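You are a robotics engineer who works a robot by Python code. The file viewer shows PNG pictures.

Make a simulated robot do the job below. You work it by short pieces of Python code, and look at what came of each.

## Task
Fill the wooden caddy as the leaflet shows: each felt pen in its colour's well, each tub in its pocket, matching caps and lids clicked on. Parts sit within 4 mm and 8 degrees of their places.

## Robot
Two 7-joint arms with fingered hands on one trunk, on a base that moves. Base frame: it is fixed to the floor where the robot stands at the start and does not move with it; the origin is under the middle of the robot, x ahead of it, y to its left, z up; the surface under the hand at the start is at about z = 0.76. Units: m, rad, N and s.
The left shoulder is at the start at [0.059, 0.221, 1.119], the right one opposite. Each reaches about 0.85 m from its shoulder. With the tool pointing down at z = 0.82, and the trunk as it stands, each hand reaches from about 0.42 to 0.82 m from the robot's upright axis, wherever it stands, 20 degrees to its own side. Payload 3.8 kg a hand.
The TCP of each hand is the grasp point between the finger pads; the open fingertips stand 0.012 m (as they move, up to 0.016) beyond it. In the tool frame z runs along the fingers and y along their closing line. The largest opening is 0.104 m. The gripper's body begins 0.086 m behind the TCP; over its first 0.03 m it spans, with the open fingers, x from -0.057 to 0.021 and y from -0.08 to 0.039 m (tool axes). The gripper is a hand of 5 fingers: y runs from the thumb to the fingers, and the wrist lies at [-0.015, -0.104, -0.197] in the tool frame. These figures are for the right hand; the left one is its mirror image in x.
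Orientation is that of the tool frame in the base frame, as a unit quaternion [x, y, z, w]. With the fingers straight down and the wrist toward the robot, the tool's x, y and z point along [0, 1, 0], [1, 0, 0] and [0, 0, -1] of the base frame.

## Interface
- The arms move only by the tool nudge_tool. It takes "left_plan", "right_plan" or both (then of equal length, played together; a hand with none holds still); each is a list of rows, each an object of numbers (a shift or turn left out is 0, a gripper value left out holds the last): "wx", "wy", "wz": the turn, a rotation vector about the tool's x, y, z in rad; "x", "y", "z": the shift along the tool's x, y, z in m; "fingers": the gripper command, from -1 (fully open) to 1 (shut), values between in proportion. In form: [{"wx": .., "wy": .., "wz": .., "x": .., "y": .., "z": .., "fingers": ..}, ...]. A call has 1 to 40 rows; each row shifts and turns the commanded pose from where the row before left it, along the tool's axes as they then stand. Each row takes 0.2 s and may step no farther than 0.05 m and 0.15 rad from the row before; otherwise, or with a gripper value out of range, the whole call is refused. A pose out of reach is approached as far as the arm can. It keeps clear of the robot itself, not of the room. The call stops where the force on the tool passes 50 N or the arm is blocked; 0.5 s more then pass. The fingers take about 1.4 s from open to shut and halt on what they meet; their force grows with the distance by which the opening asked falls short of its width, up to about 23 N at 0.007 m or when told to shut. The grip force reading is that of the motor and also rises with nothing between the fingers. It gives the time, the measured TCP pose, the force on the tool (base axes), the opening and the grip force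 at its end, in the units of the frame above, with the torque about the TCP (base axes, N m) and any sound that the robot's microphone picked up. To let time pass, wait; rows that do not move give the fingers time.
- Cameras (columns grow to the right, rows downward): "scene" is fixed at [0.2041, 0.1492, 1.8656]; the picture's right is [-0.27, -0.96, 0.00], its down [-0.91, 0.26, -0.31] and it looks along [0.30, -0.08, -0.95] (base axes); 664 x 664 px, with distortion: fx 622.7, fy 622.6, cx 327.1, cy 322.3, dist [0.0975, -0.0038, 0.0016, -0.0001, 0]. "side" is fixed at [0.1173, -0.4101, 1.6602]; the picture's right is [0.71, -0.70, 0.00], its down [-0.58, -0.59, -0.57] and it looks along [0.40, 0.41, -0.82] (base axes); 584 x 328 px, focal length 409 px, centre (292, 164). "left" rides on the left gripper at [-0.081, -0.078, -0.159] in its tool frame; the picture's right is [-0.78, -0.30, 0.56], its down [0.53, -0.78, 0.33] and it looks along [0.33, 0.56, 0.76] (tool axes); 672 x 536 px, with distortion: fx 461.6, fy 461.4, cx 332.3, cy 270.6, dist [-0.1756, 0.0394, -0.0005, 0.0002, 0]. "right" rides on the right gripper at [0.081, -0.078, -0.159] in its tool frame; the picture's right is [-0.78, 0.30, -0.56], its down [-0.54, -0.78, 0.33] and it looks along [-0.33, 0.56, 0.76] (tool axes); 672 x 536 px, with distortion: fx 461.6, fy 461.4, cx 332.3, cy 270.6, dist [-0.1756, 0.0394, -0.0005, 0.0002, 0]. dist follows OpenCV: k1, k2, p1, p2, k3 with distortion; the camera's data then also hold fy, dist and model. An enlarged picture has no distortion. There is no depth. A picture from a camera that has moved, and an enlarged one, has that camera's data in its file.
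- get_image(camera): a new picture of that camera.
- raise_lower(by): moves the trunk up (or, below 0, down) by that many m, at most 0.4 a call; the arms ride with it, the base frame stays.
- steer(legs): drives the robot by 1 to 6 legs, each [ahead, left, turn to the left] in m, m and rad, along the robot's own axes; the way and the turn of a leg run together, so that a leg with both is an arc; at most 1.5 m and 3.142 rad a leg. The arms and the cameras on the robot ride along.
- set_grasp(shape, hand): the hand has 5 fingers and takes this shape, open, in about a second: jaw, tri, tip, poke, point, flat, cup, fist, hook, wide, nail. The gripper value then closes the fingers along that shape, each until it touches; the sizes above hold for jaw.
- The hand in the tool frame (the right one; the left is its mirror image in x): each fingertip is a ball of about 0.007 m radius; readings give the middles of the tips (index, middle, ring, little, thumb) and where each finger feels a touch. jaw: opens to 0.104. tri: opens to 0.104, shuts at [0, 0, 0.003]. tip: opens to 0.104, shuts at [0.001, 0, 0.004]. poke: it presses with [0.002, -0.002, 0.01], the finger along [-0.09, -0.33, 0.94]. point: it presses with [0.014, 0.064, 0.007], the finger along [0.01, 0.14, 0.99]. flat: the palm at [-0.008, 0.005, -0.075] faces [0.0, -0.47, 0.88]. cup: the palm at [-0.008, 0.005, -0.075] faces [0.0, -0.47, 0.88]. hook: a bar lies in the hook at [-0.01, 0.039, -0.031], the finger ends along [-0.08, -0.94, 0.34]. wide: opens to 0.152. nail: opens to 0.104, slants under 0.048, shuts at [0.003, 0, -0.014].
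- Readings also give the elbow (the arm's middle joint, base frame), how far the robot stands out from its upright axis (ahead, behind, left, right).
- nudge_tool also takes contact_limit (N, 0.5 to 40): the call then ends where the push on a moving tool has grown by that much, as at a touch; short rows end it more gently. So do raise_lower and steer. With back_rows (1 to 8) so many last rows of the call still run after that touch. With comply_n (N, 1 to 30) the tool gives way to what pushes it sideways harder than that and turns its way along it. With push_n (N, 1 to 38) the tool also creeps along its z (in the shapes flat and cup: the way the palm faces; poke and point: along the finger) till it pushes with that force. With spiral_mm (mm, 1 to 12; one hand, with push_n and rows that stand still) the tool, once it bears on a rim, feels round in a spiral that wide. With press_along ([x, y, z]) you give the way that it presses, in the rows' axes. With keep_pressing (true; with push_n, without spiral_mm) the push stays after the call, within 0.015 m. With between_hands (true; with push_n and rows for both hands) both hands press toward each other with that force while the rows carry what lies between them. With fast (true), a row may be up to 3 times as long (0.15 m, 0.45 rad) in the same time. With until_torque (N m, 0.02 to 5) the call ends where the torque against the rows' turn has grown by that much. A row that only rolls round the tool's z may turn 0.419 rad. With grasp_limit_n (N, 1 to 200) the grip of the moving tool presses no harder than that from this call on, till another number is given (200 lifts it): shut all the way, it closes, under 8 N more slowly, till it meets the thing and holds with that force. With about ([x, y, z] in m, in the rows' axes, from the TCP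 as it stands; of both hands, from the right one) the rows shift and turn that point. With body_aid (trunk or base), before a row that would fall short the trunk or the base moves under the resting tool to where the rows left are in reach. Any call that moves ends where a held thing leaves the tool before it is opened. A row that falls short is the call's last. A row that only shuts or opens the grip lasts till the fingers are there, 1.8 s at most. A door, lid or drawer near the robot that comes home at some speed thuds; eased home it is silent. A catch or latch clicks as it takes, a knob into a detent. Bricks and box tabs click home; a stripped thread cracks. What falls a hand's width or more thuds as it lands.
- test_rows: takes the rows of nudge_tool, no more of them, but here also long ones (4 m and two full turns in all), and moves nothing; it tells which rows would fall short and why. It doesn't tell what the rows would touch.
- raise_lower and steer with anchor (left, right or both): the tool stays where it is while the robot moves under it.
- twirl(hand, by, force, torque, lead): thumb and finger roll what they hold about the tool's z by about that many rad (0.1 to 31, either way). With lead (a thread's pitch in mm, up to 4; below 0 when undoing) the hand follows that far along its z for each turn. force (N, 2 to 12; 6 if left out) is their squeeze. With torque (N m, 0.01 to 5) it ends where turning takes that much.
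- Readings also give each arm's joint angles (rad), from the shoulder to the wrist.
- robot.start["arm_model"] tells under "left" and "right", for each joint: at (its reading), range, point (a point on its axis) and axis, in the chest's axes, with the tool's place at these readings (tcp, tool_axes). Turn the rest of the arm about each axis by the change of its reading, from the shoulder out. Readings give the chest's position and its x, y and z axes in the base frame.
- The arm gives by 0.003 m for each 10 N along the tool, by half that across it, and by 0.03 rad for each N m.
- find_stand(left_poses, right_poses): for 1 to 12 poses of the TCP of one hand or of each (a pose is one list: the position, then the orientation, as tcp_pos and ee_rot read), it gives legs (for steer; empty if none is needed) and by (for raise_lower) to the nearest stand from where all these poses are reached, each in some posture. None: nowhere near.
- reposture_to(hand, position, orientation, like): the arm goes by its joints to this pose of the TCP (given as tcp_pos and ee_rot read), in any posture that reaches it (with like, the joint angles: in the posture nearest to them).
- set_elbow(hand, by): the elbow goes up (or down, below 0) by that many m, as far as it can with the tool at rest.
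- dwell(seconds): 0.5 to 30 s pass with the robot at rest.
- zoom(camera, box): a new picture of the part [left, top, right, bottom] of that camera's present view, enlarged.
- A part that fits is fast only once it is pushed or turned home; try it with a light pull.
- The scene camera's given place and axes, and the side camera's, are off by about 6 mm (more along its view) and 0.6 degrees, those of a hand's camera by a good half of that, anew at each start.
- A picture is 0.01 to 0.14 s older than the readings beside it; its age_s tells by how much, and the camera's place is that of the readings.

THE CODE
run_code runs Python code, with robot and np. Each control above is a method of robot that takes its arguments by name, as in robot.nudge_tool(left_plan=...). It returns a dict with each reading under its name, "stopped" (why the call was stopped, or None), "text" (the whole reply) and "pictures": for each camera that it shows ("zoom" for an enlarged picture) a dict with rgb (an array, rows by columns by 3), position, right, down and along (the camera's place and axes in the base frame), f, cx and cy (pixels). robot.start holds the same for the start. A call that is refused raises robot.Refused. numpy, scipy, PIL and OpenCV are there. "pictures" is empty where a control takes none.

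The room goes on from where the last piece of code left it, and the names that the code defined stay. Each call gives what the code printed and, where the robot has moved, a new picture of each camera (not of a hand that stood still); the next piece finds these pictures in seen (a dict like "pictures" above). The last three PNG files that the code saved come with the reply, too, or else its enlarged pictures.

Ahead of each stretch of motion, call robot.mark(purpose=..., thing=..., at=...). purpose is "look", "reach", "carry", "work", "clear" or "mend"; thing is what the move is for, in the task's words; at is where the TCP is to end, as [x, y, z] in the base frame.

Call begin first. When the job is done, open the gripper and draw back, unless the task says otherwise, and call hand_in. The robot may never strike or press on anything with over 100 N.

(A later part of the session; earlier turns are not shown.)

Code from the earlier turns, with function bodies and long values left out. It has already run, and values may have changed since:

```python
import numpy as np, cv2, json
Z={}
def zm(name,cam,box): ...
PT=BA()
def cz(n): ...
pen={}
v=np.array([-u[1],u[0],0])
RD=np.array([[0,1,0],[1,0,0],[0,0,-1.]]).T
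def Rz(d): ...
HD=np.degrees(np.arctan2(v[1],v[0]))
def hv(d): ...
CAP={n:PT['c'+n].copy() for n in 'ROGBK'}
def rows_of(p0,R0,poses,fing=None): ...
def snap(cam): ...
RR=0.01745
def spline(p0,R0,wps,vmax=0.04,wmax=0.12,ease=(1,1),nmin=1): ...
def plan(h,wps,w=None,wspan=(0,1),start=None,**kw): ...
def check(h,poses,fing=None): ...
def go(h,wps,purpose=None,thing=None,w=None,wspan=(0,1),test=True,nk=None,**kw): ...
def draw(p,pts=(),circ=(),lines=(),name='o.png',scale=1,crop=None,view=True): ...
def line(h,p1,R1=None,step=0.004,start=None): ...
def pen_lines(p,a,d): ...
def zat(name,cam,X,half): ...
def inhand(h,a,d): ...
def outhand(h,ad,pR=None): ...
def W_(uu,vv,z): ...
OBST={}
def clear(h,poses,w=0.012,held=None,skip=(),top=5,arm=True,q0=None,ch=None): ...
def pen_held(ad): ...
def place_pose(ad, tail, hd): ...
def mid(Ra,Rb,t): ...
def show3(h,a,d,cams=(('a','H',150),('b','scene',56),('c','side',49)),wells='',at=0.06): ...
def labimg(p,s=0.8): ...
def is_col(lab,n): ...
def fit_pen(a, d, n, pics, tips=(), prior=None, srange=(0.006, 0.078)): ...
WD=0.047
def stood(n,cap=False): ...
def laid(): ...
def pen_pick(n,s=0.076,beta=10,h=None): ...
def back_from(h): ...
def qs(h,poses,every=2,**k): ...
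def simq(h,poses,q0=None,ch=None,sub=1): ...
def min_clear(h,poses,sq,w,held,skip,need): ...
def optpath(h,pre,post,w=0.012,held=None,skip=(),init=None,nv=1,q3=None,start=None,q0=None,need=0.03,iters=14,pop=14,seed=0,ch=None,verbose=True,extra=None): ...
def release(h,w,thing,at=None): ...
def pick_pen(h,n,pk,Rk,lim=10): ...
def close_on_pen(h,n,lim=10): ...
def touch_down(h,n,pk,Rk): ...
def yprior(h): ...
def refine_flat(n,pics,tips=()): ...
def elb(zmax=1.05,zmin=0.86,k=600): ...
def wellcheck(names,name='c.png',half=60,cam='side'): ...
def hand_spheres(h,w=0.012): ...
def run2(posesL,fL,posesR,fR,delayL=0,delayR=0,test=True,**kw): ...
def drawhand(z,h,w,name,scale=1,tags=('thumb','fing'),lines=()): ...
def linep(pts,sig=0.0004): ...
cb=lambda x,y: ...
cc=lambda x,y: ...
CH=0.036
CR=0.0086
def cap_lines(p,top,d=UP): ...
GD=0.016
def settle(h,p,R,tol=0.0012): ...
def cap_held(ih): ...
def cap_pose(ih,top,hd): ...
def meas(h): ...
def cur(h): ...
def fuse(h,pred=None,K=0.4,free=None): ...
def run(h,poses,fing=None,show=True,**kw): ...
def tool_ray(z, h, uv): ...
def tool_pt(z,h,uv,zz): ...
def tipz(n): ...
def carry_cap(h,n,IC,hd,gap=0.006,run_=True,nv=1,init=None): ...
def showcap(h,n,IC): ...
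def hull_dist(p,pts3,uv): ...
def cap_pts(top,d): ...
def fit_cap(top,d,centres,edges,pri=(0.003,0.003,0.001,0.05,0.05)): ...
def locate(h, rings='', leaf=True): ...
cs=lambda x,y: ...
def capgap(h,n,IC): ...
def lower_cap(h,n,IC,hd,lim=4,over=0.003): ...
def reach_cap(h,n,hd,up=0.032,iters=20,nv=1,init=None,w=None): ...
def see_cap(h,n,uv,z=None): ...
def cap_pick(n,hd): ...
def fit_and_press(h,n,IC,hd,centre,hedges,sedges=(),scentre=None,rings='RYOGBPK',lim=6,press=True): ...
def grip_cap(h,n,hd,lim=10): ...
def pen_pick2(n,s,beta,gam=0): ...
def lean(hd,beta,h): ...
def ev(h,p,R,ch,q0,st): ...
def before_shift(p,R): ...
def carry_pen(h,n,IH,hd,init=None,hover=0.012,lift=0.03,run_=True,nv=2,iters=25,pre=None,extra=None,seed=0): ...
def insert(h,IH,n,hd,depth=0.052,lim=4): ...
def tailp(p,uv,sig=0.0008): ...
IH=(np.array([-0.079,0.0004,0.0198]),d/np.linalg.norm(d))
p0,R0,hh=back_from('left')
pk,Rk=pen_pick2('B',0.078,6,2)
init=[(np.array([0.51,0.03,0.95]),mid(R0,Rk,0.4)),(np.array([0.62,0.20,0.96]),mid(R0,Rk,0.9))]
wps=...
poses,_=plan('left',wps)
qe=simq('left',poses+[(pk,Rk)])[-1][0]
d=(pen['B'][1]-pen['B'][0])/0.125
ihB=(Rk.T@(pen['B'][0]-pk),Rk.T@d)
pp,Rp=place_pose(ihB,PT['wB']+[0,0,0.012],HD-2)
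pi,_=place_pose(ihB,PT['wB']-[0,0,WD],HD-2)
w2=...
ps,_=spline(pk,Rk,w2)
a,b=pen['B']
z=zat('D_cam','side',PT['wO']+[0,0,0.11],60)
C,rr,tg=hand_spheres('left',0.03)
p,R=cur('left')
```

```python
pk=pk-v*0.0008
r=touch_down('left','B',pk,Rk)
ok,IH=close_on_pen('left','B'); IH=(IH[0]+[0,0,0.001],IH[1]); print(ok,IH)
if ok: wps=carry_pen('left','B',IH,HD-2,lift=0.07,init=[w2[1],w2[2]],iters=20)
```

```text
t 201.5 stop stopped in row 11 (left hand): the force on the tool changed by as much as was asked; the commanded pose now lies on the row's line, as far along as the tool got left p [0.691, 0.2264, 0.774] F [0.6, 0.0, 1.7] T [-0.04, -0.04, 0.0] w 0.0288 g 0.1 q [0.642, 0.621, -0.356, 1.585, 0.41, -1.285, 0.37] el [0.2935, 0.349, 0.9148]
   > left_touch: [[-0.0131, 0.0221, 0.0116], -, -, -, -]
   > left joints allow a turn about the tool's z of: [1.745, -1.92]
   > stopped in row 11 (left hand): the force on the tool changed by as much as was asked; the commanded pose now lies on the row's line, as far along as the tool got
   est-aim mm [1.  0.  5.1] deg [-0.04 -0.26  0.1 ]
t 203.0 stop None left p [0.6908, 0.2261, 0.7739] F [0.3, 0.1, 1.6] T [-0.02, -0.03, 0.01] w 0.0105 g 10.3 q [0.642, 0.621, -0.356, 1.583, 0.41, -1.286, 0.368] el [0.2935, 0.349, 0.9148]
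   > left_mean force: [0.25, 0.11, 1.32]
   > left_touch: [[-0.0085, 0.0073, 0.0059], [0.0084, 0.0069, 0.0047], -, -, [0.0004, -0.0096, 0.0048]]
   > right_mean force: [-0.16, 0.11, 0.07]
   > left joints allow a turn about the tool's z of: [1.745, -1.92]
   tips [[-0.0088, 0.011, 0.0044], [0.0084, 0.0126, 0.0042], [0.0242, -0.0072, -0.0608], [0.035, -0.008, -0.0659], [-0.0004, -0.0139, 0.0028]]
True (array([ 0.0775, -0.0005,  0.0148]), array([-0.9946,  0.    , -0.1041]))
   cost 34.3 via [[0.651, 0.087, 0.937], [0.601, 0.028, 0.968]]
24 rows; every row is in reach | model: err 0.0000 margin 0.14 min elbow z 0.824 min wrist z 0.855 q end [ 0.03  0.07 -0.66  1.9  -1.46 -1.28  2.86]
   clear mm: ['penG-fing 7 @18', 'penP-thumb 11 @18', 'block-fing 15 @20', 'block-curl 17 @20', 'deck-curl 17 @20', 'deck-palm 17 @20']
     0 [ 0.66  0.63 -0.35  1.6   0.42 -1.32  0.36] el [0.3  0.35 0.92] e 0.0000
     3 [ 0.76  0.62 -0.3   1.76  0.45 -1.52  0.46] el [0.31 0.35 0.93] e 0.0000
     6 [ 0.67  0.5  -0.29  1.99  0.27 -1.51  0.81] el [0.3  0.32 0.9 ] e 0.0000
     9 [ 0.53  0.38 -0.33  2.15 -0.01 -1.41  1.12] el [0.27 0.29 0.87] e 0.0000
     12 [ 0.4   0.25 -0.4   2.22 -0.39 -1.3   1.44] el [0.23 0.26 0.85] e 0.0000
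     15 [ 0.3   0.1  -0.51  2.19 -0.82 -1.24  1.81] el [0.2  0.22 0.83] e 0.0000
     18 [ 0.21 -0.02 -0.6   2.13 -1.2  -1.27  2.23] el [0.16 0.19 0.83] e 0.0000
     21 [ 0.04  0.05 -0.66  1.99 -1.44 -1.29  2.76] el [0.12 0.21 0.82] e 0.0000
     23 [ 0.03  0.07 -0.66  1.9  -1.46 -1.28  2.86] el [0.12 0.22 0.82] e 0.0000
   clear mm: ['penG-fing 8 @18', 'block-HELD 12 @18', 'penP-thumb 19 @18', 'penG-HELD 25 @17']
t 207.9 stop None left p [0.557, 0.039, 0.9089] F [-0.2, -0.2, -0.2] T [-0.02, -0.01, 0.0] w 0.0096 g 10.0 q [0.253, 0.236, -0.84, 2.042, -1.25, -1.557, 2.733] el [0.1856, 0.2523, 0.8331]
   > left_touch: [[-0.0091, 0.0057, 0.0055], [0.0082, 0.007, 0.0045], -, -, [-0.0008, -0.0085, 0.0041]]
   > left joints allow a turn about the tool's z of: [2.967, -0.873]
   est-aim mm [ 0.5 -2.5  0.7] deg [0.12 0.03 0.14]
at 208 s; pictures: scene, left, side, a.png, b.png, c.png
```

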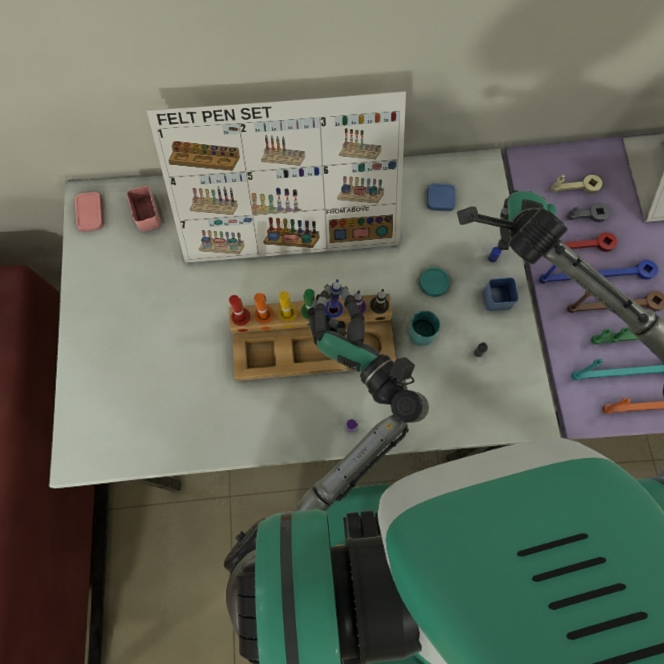

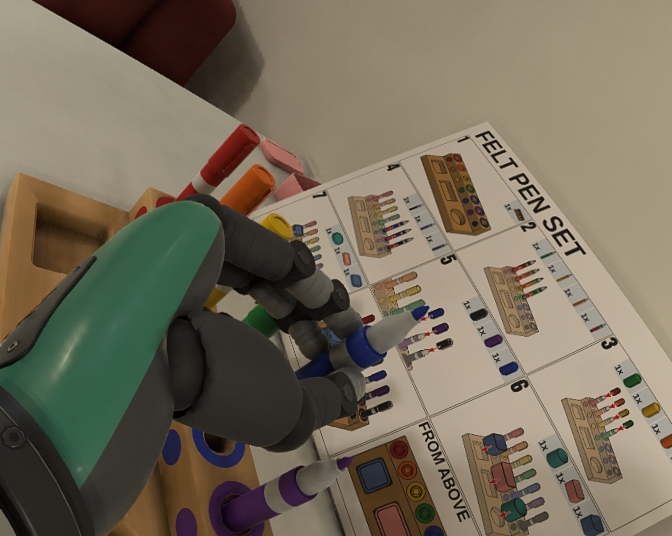

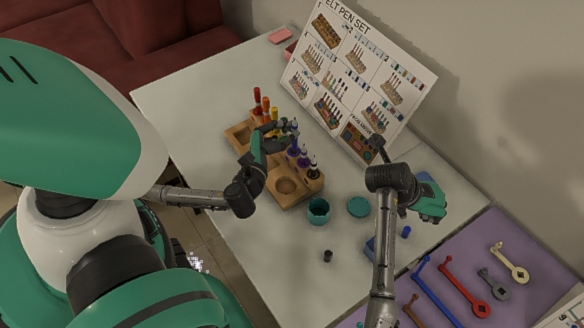

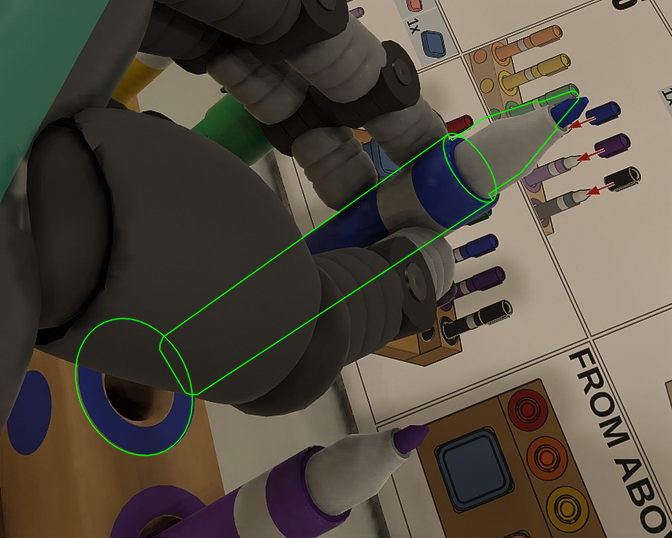

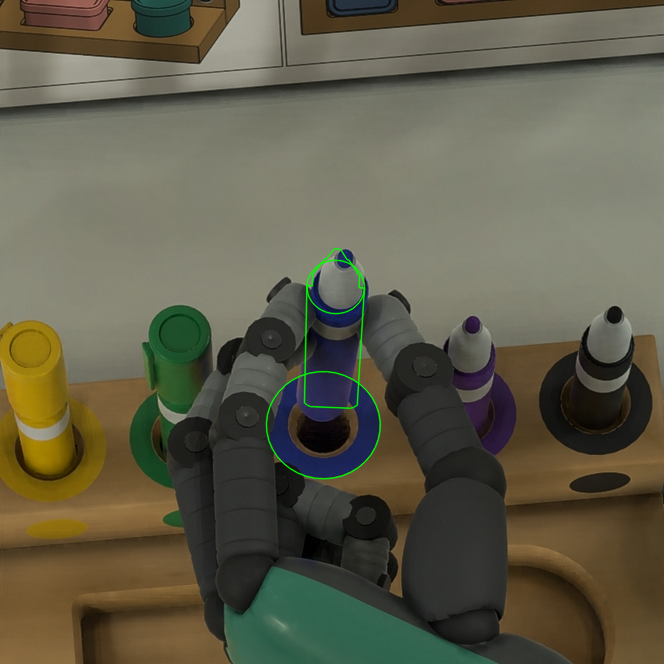

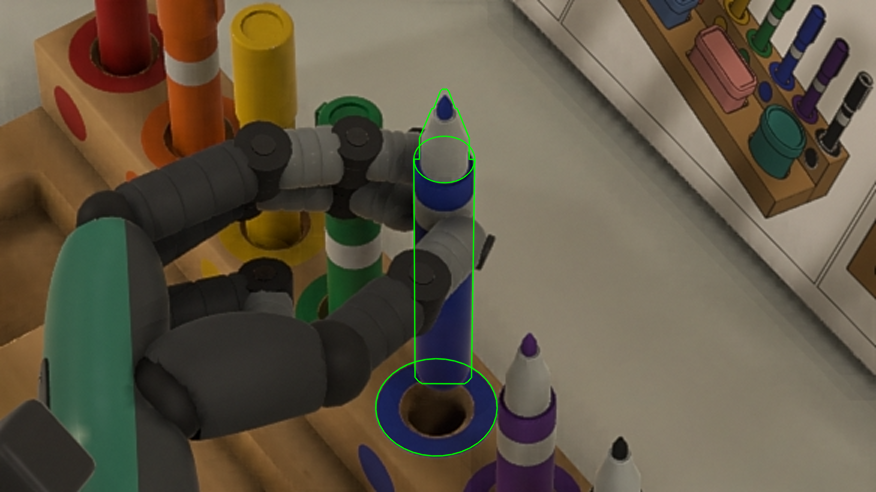

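```python
import inspect
locate('left',rings='')
a,d=outhand('left',IH)
tips=[(Z['h_a'],(586,98)),(Z['h_b'],(344.5,252)),(Z['h_c'],(445/1.5,96/1.5))]
a2,d2=fit_pen(a,d,'B',[Z['h_b'],Z['h_c']],tips,prior=yprior('left'))
print(((a2-PT['wB'])*1000).round(1),d2.round(4))
t=np.linspace(0,2*np.pi,40); rings=[PT['w'+n]+RR*np.c_[np.cos(t),np.sin(t),0*t] for n in 'B']
for nm in 'abc':
    z=Z['h_'+nm]; draw(z,lines=pen_lines(z,a2,d2)+rings,name=nm+'.png',scale=1.5 if nm=='c' else 1)
```

```text
left [ 2.4 -1.4 -6.5] [ 0.09 -0.17  0.22] +- [0.4 0.4 0.5]
right [ 1.9 -0.8 -3. ] [-0.36 -0.46  0.21] +- [0.4 0.5 0.5]
n 417 median mm 0.08 bad [('tG', 'side', 1.8), ('lB', 'right', 1.7), ('tP', 'scene', 1.3), ('tY', 'left', 1.4), ('lT', 'right', 1.8), ('L32', 'right', 1.9)] tool []
view corr max mm 1.0
table z 0.7605 well top 0.8175 HD -9.47
   located with 27 leaf pts [] rings; TCP-reading mm [ 0.5  0.1 -1. ]
   pen fit: lines [2, 1] max res 1.8 shift mm [-1.2  0.2  1.3  0.3  4. ]
[ 1.6 -0.3 13.2] [-0.0213 -0.0336  0.9992]
at 208 s; pictures: a.png, b.png, c.png
```

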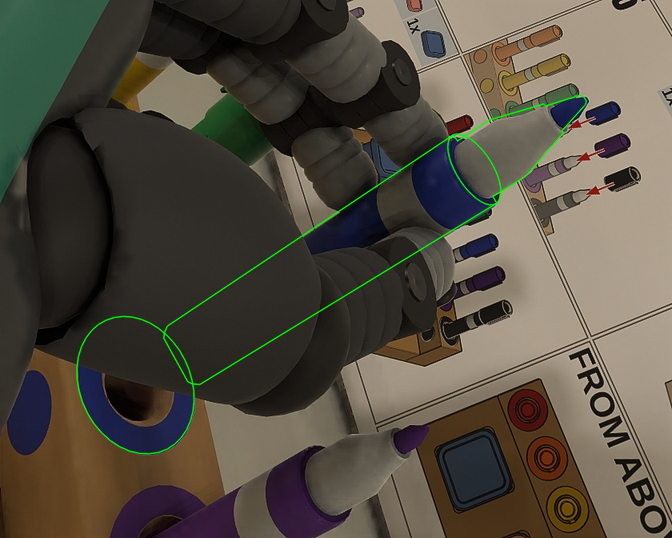

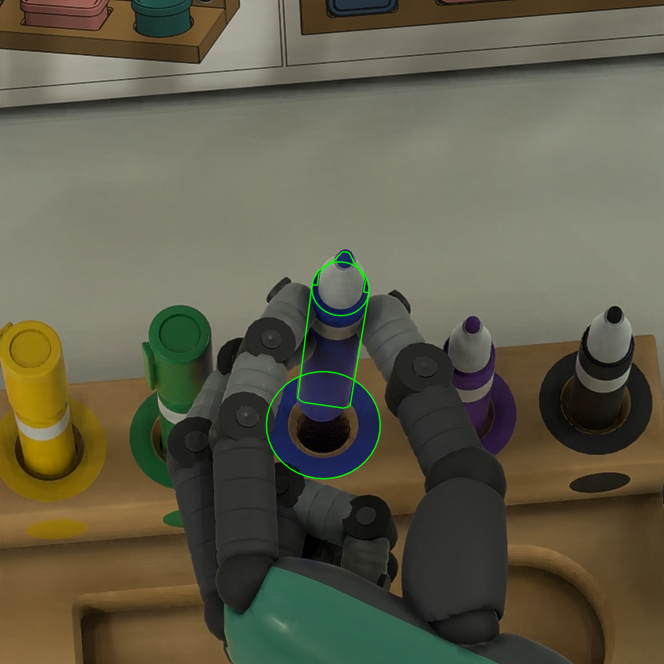

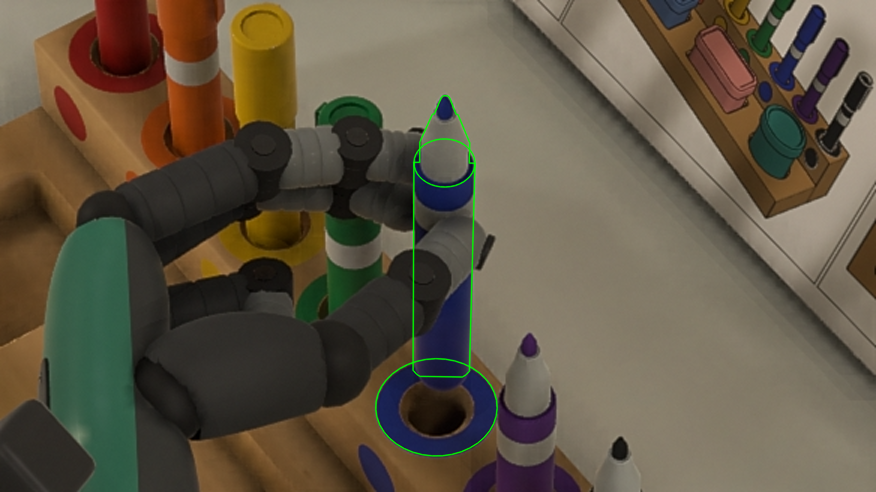

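```python
IH=inhand('left',a2,d2); print(IH)
w=PT['wB']
for hd in (HD-2,HD+2,HD-6):
    p1,R1=place_pose(IH,w+[0,0,0.005],hd); p2,_=place_pose(IH,w-[0,0,0.048],hd)
    ps=[(p1,R1)]+line('left',p2,R1,0.005,start=(p1,R1))
    print(hd); check('left',ps); clear('left',ps,w=0.013,skip=('penB',),top=7)
    hh=hv(hd); ps2=line('left',p2-hh*0.033,R1,0.008,start=(p2,R1)); clear('left',[(p2,R1)]+ps2,w=0.021,top=7,skip=('penB',))
print(list(OBST))
```

```text
(array([0.0762, 0.0021, 0.0146]), array([-0.9921, -0.0364, -0.1203]))
-11.46937075421946
12 rows; every row is in reach | model: err 0.0000 margin 0.09 min elbow z 0.830 min wrist z 0.859 q end [ 0.21  0.25 -0.84  1.91 -1.24 -1.51  2.91]
   clear mm: ['penG-fing 6 @3', 'penP-thumb 11 @3', 'block-fing 12 @11', 'deck-curl 15 @11', 'block-curl 16 @11', 'deck-palm 16 @11', 'block-thumb 21 @11']
   clear mm: ['penG-fing 4 @0', 'penP-thumb 7 @0', 'block-fing 12 @0', 'deck-curl 15 @0', 'block-curl 16 @0', 'deck-palm 16 @0', 'block-thumb 22 @0']
-7.46937075421946
12 rows; every row is in reach | model: err 0.0000 margin 0.09 min elbow z 0.829 min wrist z 0.859 q end [ 0.23  0.19 -0.84  1.86 -1.28 -1.57  2.91]
   clear mm: ['penG-fing 7 @3', 'penP-thumb 9 @3', 'block-fing 12 @11', 'deck-curl 15 @11', 'deck-palm 16 @11', 'block-curl 17 @11', 'block-thumb 21 @11']
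   clear mm: ['penG-fing 5 @0', 'penP-thumb 6 @0', 'block-fing 12 @0', 'deck-curl 15 @0', 'deck-palm 16 @0', 'block-curl 17 @0', 'block-thumb 22 @0']
-15.46937075421946
12 rows; every row is in reach | model: err 0.0000 margin 0.09 min elbow z 0.833 min wrist z 0.859 q end [ 0.2   0.3  -0.84  1.96 -1.21 -1.45  2.91]
   clear mm: ['penG-fing 4 @3', 'penP-thumb 12 @3', 'block-fing 12 @11', 'block-curl 14 @11', 'deck-curl 15 @11', 'deck-palm 16 @11', 'block-thumb 21 @11']
   clear mm: ['penG-fing 2 @0', 'penP-thumb 9 @0', 'block-fing 12 @0', 'block-curl 14 @0', 'deck-curl 15 @0', 'deck-palm 16 @0', 'block-thumb 22 @0']
['table', 'block', 'deck', 'leaflet', 'capB', 'capK', 'capP', 'tealtub', 'bluetub', 'pinktub', 'teallid', 'bluelid', 'pinklid', 'penR', 'penY', 'penO', 'penG', 'penP', 'penK']
at 208 s; pictures: scene, side
```

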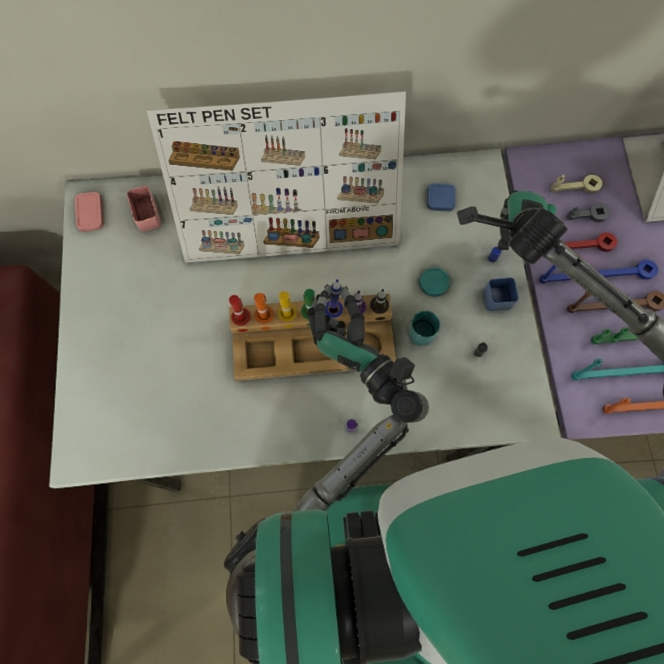

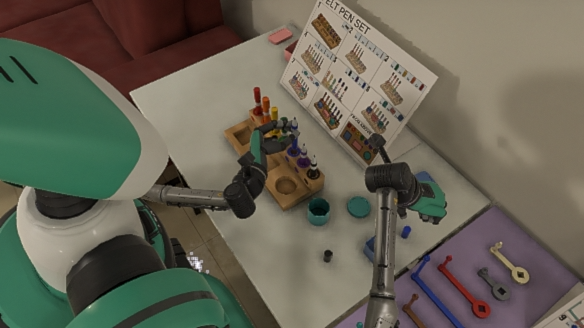

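```python
r=insert('left',IH,'B',HD-1)
a,d=outhand('left',IH); show3('left',a,d,wells='B')
```

```text
t 211.5 stop stopped in row 14 (left hand): the force on the tool changed by as much as was asked; the commanded pose now lies on the row's line, as far along as the tool got left p [0.5584, 0.0442, 0.8488] F [-0.4, -1.4, 2.0] T [-0.06, 0.01, -0.02] w 0.0108 g 9.8 q [0.202, 0.237, -0.829, 1.909, -1.258, -1.511, 2.916] el [0.1708, 0.2563, 0.8314]
   > left_touch: [[-0.0094, 0.0053, 0.0045], [0.009, 0.0051, 0.0051], -, -, [-0.0003, -0.0094, 0.004]]
   > left joints allow a turn about the tool's z of: [3.142, -0.524]
   > stopped in row 14 (left hand): the force on the tool changed by as much as was asked; the commanded pose now lies on the row's line, as far along as the tool got
   est-aim mm [0.4 1.1 6. ] deg [-0.07 -0.21 -0.15]
   tail rel. well mm [  0.7   1.  -46. ]
at 212 s; pictures: scene, left, side, a.png, b.png, c.png
```

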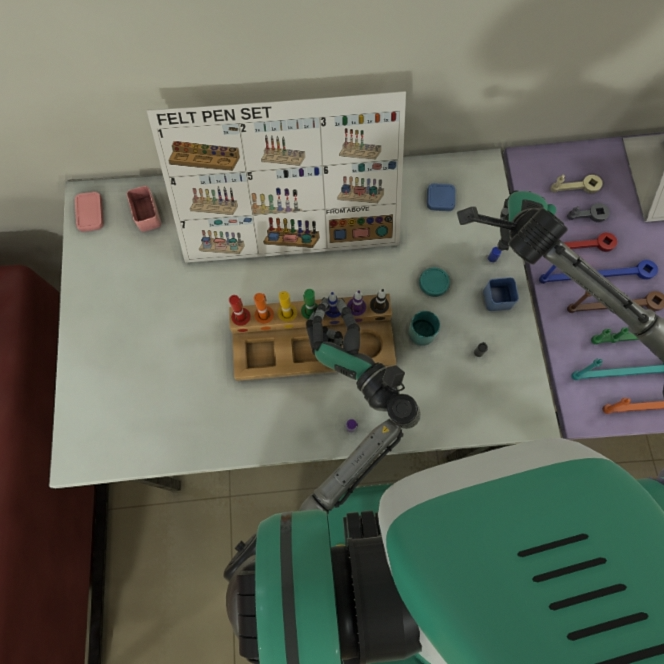

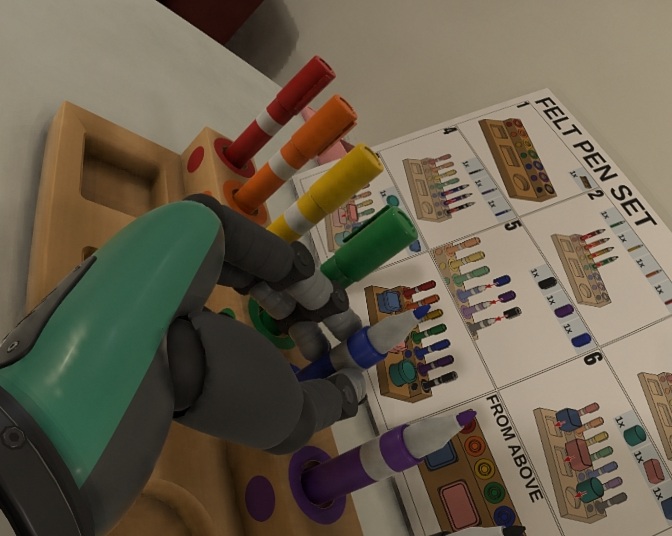

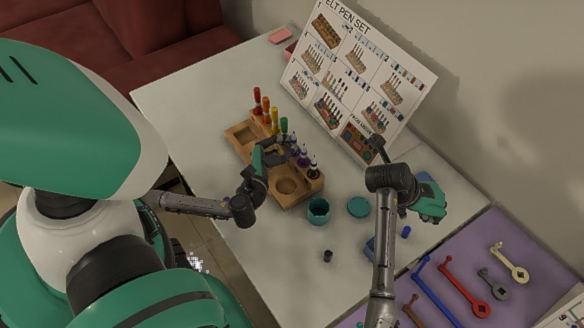

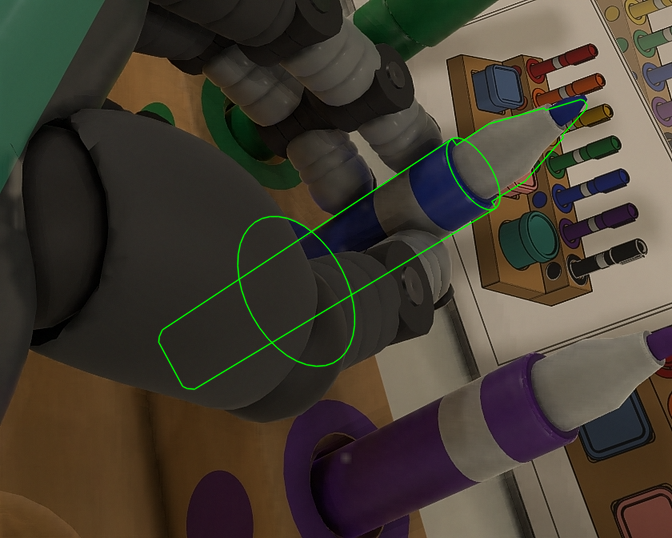

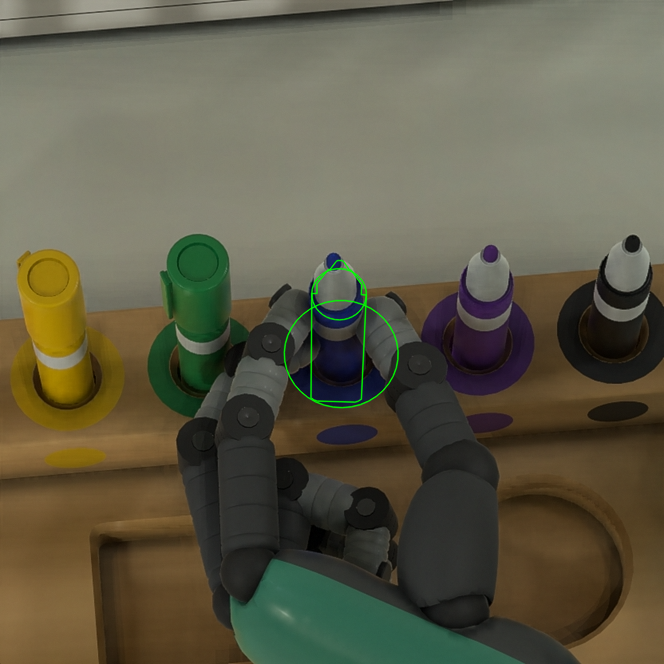

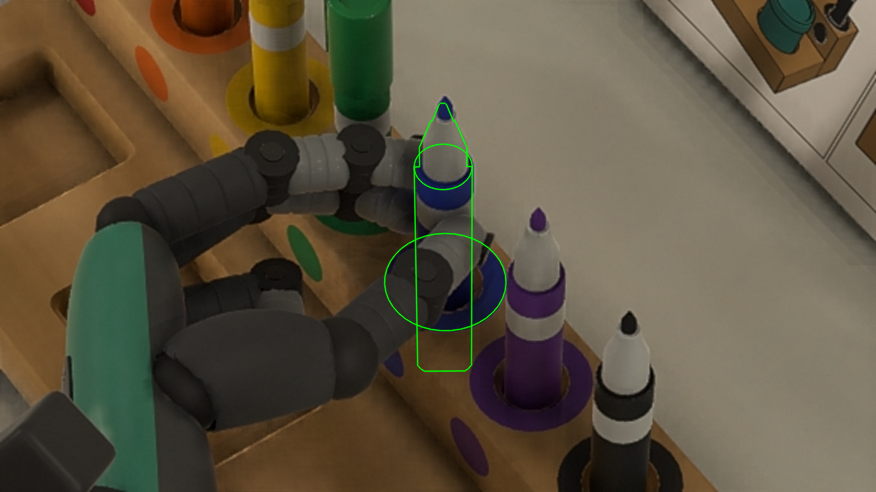

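```python
stood('B')
p,R,hh=back_from('left')
pw=np.array([0.63,0.36,0.95]); Rw=Rz(0)@RD
pre=[(p-hh*0.033,R),(p-hh*0.045+[0,0,0.04],R)]
wps=optpath('left',pre,[(pw,Rw)],w=0.021,nv=2,iters=25,extra=elb(1.05,0.88),init=[(p-hh*0.05+[0,0.03,0.10],mid(R,Rw,0.25)),(np.array([0.56,0.24,0.97]),mid(R,Rw,0.7))])
poses,fi=plan('left',wps); check('left',poses); clear('left',poses,w=0.021,top=7); qs('left',poses,4)
```

```text
cost 36.1 via [[0.554, 0.039, 0.956], [0.63, 0.155, 0.948]]
24 rows; every row is in reach | model: err 0.0001 margin 0.09 min elbow z 0.829 min wrist z 0.861 q end [ 0.55  0.83  0.2   1.84  0.76 -1.64  0.19]
   clear mm: ['penB-thumb 4 @0', 'penB-fing 7 @0', 'penG-fing 8 @0', 'penP-thumb 13 @0', 'block-fing 14 @0', 'deck-curl 17 @0', 'deck-palm 19 @0']
     0 [ 0.18  0.24 -0.84  1.94 -1.28 -1.53  2.91] el [0.16 0.26 0.83] e 0.0000
     4 [ 0.23  0.2  -0.8   2.26 -1.13 -1.62  2.34] el [0.18 0.25 0.83] e 0.0000
     8 [ 0.39  0.2  -0.62  2.3  -0.71 -1.65  1.75] el [0.23 0.24 0.84] e 0.0000
     12 [ 0.52  0.33 -0.42  2.27 -0.23 -1.64  1.28] el [0.27 0.28 0.86] e 0.0000
     16 [ 0.65  0.5  -0.24  2.13  0.25 -1.67  0.8 ] el [0.3  0.32 0.9 ] e 0.0000
     20 [ 0.59  0.75  0.07  1.97  0.65 -1.66  0.37] el [0.28 0.39 0.93] e 0.0000
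     23 [ 0.55  0.83  0.2   1.84  0.76 -1.64  0.19] el [0.27 0.42 0.95] e 0.0000
at 212 s; pictures: scene, side
```

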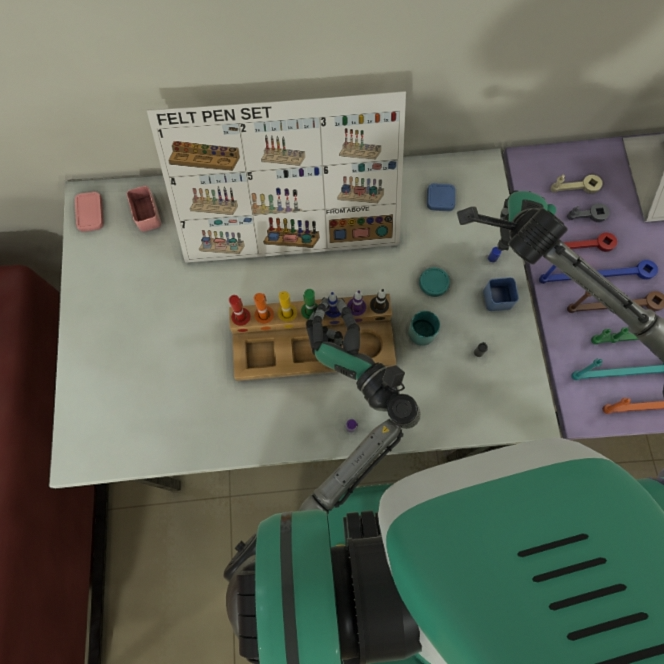

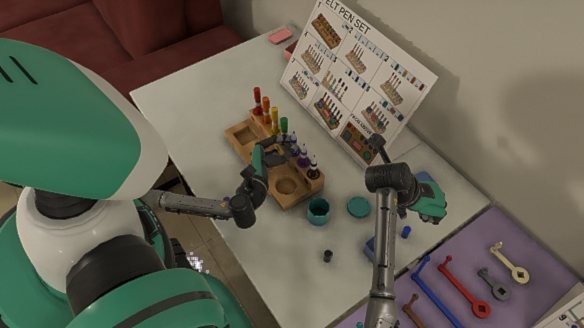

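```python
c=clear('left',poses[3:],w=0.021,top=6)
print([j['range'] for j in robot.start['arm_model']['left']['joints']] if 'joints' in robot.start['arm_model']['left'] else robot.start['arm_model']['left'])
if c>0.008:
    release('left',0.021,'blue felt pen',at=pw)
    go('left',wps,'clear','blue felt pen',test=False)
    wellcheck('BPK')
```

```text
clear mm: ['penG-fing 28 @0', 'penR-thumb 31 @15', 'penB-fing 32 @0', 'penO-thumb 34 @14', 'penG-thumb 35 @10', 'penB-thumb 37 @0']
{'at': [1.12661, 0.56845, -0.50911, 2.10766, 0.71768, -2.00835, 0.76655], 'range': [[-1.15192, 2.96706], [-0.40143, 2.56563], [-2.56563, 2.56563], [0.03491, 2.51327], [-2.86234, 2.86234], [-2.00713, 2.00713], [-3.00197, 3.00197]], 'point': [[0.0396, 0.1521, 0.0002], [0.0396, 0.2211, 0.0002], [0.1063, 0.2683, -0.0315], [0.28, 0.3662, -0.0855], [0.3229, 0.3077, -0.0041], [0.3534, 0.1676, 0.1667], [0.3936, 0.1676, 0.1292]], 'axis': [[0.0, -1.0, 0.0], [0.4295, 0.0, 0.9031], [-0.7611, -0.5383, 0.362], [0.2152, -0.7359, -0.642], [-0.1366, 0.6282, -0.766], [-0.4738, -0.7205, -0.5064], [-0.7302, -0.0001, 0.6833]], 'slides': [False, False, False, False, False, False, False], 'tcp': [0.4902, 0.1526, -0.0096], 'tool_axes': [[-0.0002, 1.0, -0.0001], [0.9851, 0.0002, 0.1719], [0.1719, 0.0, -0.9851]]}
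   opened 0.0203 [None, [0.0077, 0.0345, 0.0002], None, None, None] None
t 218.1 stop None left p [0.6284, 0.3625, 0.9484] F [0.6, 0.3, -0.2] T [-0.04, 0.02, 0.04] w 0.0218 g 0.2 q [0.538, 0.831, 0.209, 1.845, 0.759, -1.639, 0.183] el [0.2631, 0.417, 0.9491]
   > left joints allow a turn about the tool's z of: [1.92, -1.047]
   est-aim mm [-1.3  2.  -1.3] deg [-0.    0.13  0.13]
at 218 s; pictures: scene, left, side, c.png
```

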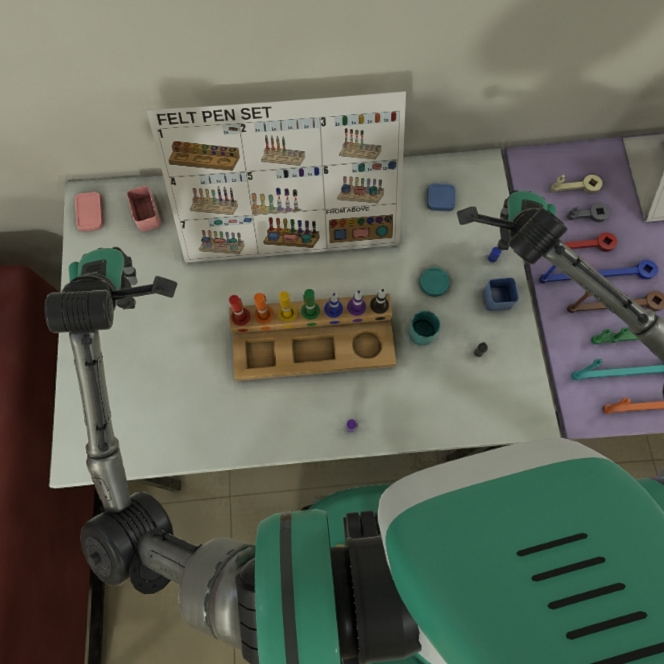

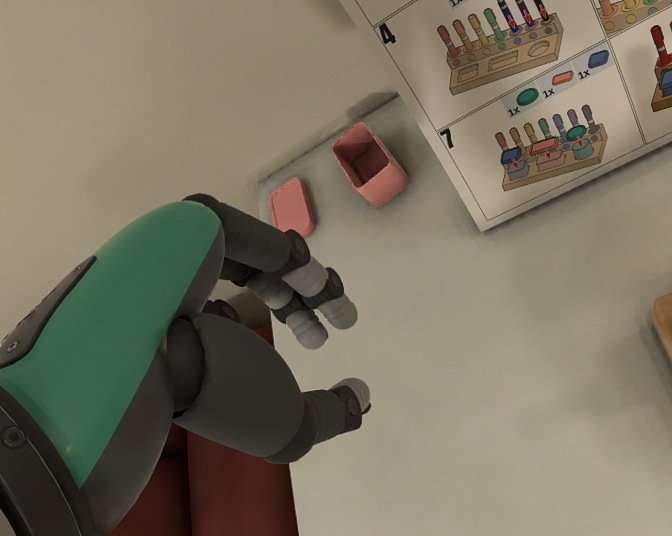

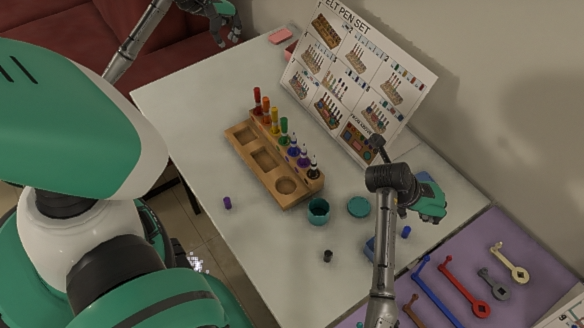

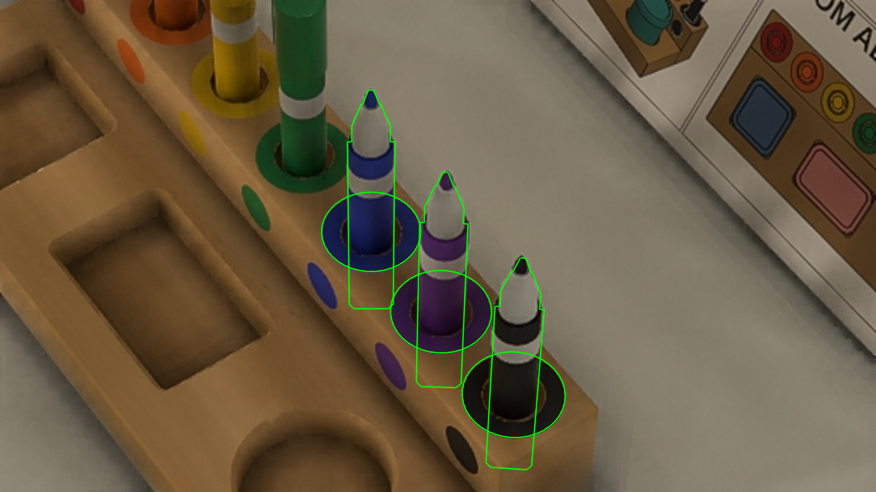

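```python
for k,u in (('sq',-0.095),('re',0.0),('ro',0.098)):
    X=W_(u,-0.062,0.778)
    zat('S_p'+k,'scene',X,56); zat('D_p'+k,'side',X,49)
zm('L13_tub','left',[310,110,430,216]); zm('L13_lid','left',[235,160,350,252]); PL13=snap('left')
zat('S13_ptub','scene',np.array([0.857,0.335,0.79]),56); zat('S13_plid','scene',np.array([0.90,0.445,0.77]),56); zat('D13_pink','side',np.array([0.88,0.40,0.78]),49)
pc,Rc=cap_pick('B',-32); print(cur('right')[0],pc)
wps=[(pc+[0,0,0.033],Rc)]; poses,_=plan('right',wps); check('right',poses+[(pc,Rc)]); clear('right',poses+[(pc,Rc)],w=0.034)
go('right',wps,'reach','blue cap',test=False)
z=zat('hc','right',CAP['B']-[0,0,0.015],70); draw(z,lines=cap_lines(z,CAP['B']),name='a.png')
```

```text
[ 0.6081 -0.289   0.8646] [ 0.6053 -0.2921  0.7845]
5 rows; every row is in reach | model: err 0.0000 margin 0.46 min elbow z 0.968 min wrist z 0.982 q end [ 1.01  0.7  -0.99  1.66  0.44 -1.41  1.2 ]
   clear mm: ['capB-thumb 7 @4', 'capB-fing 10 @4', 'table-thumb 10 @4', 'table-fing 10 @4', 'bluetub-thumb 11 @4']
t 219.3 stop None right p [0.606, -0.2929, 0.8189] F [0.8, -0.1, 0.0] T [-0.01, -0.02, 0.0] w 0.0332 g 0.0 q [1.04, 0.709, -0.955, 1.703, 0.471, -1.478, 1.173] el [0.2305, -0.4221, 0.979]
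   > right joints allow a turn about the tool's z of: [1.92, -2.443]
   est-aim mm [ 0.3 -0.4  0.7] deg [ 0.13 -0.12 -0.05]
at 219 s; pictures: scene, right, side, a.png
```

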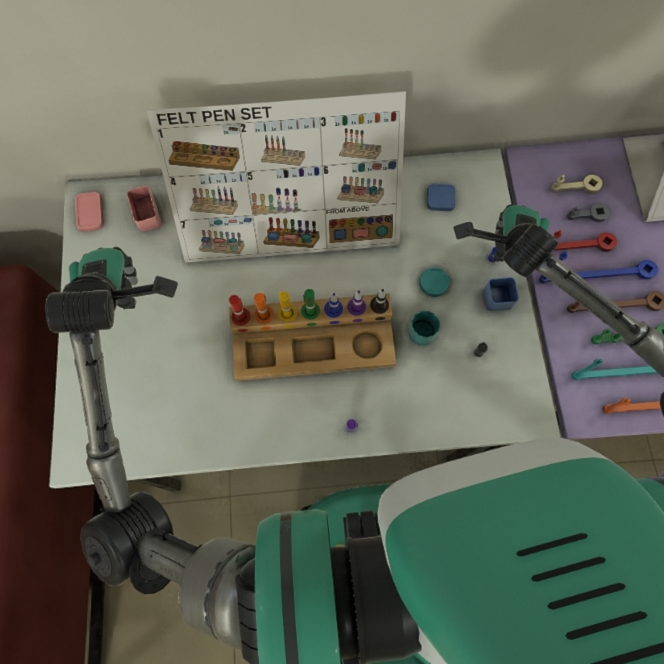

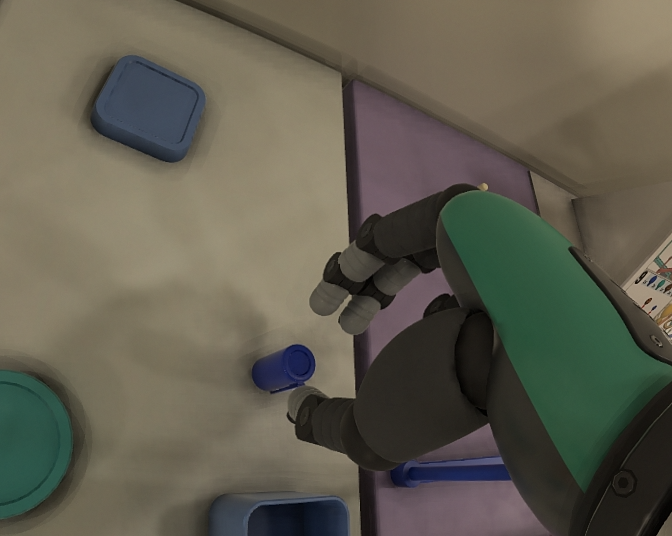

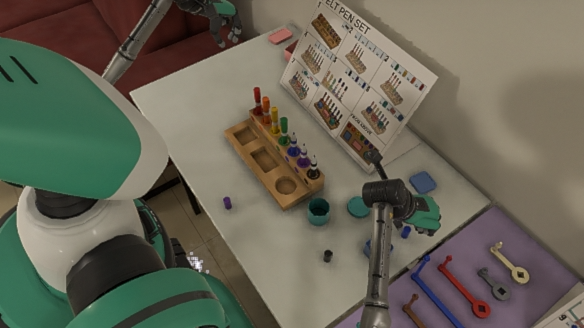

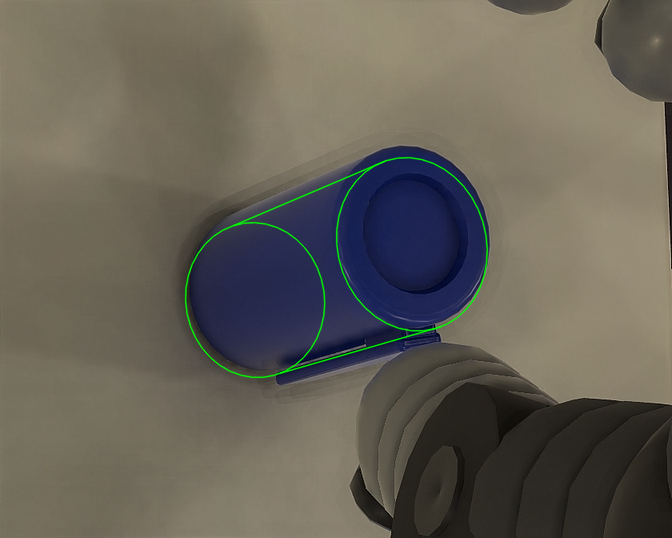

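```python
see_cap('right','B',(415,233))
q=cz('hc')
for uv in ((405,349),(441,342),(277,383)):
    for zz in (0.795,0.79,0.768):
        o,d=tool_ray(Z['hc'],'right',uv); p,R=cur('right'); o=p+R@o; d=R@d; X=o+d*(zz-o[2])/d[2]; e=X-CAP['B']; print(uv,zz,np.hypot(e[0],e[1]).round(4),np.degrees(np.arctan2(e[1],e[0])).round(0))
for hd in (-32,-42,-50):
    pc,Rc=cap_pick('B',hd); ps,_=spline(*cur('right'),[(pc,Rc)],vmax=0.012); check('right',ps); clear('right',ps,w=0.034)
print(CR,GD,CH)
```

```text
cap seen off by mm [0.4 0.5 0. ]
(405, 349) 0.795 0.0111 167.0
(405, 349) 0.79 0.0105 -178.0
(405, 349) 0.768 0.0159 -124.0
(441, 342) 0.795 0.0108 -171.0
(441, 342) 0.79 0.0113 -155.0
(441, 342) 0.768 0.02 -116.0
(277, 383) 0.795 0.0208 127.0
(277, 383) 0.79 0.0186 131.0
(277, 383) 0.768 0.0112 164.0
5 rows; every row is in reach | model: err 0.0001 margin 0.54 min elbow z 0.967 min wrist z 0.982 q end [ 1.    0.69 -0.98  1.66  0.43 -1.41  1.19]
   clear mm: ['capB-thumb 6 @2', 'capB-fing 10 @4', 'table-thumb 10 @4', 'table-fing 10 @4', 'bluetub-thumb 12 @4']
5 rows; every row is in reach | model: err 0.0000 margin 0.48 min elbow z 0.963 min wrist z 0.982 q end [ 1.01  0.64 -0.98  1.62  0.37 -1.53  1.34]
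   clear mm: ['capB-thumb 6 @2', 'capB-fing 10 @4', 'table-thumb 10 @4', 'table-fing 10 @4', 'bluetub-thumb 15 @3']
5 rows; every row is in reach | model: err 0.0001 margin 0.39 min elbow z 0.960 min wrist z 0.982 q end [ 1.02  0.58 -0.98  1.58  0.34 -1.62  1.44]
   clear mm: ['capB-thumb 6 @2', 'capB-fing 10 @4', 'table-thumb 10 @4', 'table-fing 10 @4', 'bluetub-thumb 18 @2']
0.0086 0.016 0.036
at 219 s; pictures: scene, side
```

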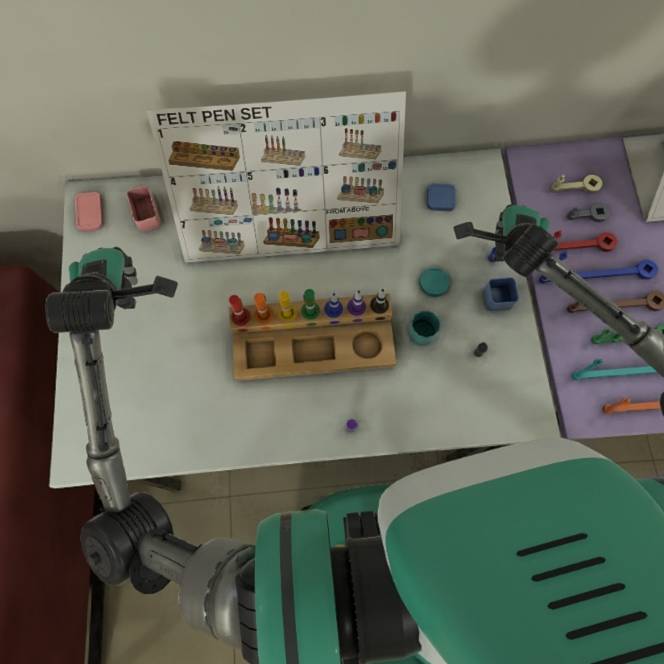

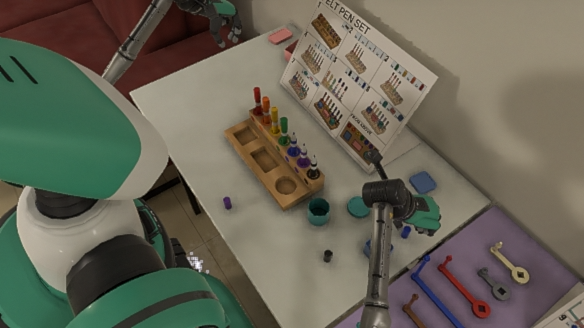

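```python
zm('R13_blid','right',[80,45,220,175]); zm('R13_tlid','right',[0,355,150,530]); zm('R13_btub','right',[200,420,360,536]); 
pc,Rc=cap_pick('B',-54); ps,_=spline(*cur('right'),[(pc,Rc)],vmax=0.012); ok=check('right',ps); c=clear('right',ps,w=0.034)
if ok and c>0.003:
    ok,IC=grip_cap('right','B',-54); print(ok,IC)
```

```text
6 rows; every row is in reach | model: err 0.0001 margin 0.35 min elbow z 0.959 min wrist z 0.982 q end [ 1.03  0.56 -0.98  1.55  0.32 -1.66  1.49]
   clear mm: ['capB-thumb 7 @3', 'capB-fing 10 @5', 'table-thumb 10 @5', 'table-fing 10 @5', 'bluetub-thumb 19 @3']
t 220.8 stop None right p [0.6054, -0.2912, 0.7846] F [-0.2, -0.1, -0.5] T [0.01, 0.0, -0.04] w 0.0332 g 0.1 q [1.033, 0.557, -0.993, 1.548, 0.323, -1.663, 1.494] el [0.2538, -0.3877, 0.9634]
   > right joints allow a turn about the tool's z of: [1.396, -2.793]
   est-aim mm [-0.1  0.3  0.1] deg [-0.22  0.11  0.13]
t 222.3 stop None right p [0.6055, -0.2912, 0.7851] F [0.0, -0.5, 1.2] T [-0.02, -0.04, 0.0] w 0.0105 g 6.2 q [1.035, 0.557, -0.993, 1.548, 0.323, -1.663, 1.492] el [0.2538, -0.3877, 0.9634]
   > left_mean force: [-0.16, -0.07, 0.06]
   > right_mean force: [-0.08, -0.09, -0.01]
   > right_touch: [[0.0052, 0.005, 0.0035], [-0.0049, 0.0054, 0.0042], -, -, [0.0003, -0.01, 0.0024]]
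   > right joints allow a turn about the tool's z of: [1.396, -2.793]
   tips [[0.0091, 0.0098, 0.0047], [-0.0086, 0.0087, 0.0038], [-0.0251, -0.0071, -0.0557], [-0.0361, -0.0084, -0.0619], [-0.0002, -0.0158, 0.0029]]
   touch [[0.0052, 0.005, 0.0035], [-0.0049, 0.0054, 0.0042], None, None, [0.0003, -0.01, 0.0024]]
True (array([ 0.    , -0.0003, -0.0114]), array([-0.0038,  0.0019, -1.    ]))
at 222 s; pictures: scene, right, side, 431_zoom.png, 432_zoom.png, 433_zoom.png
```

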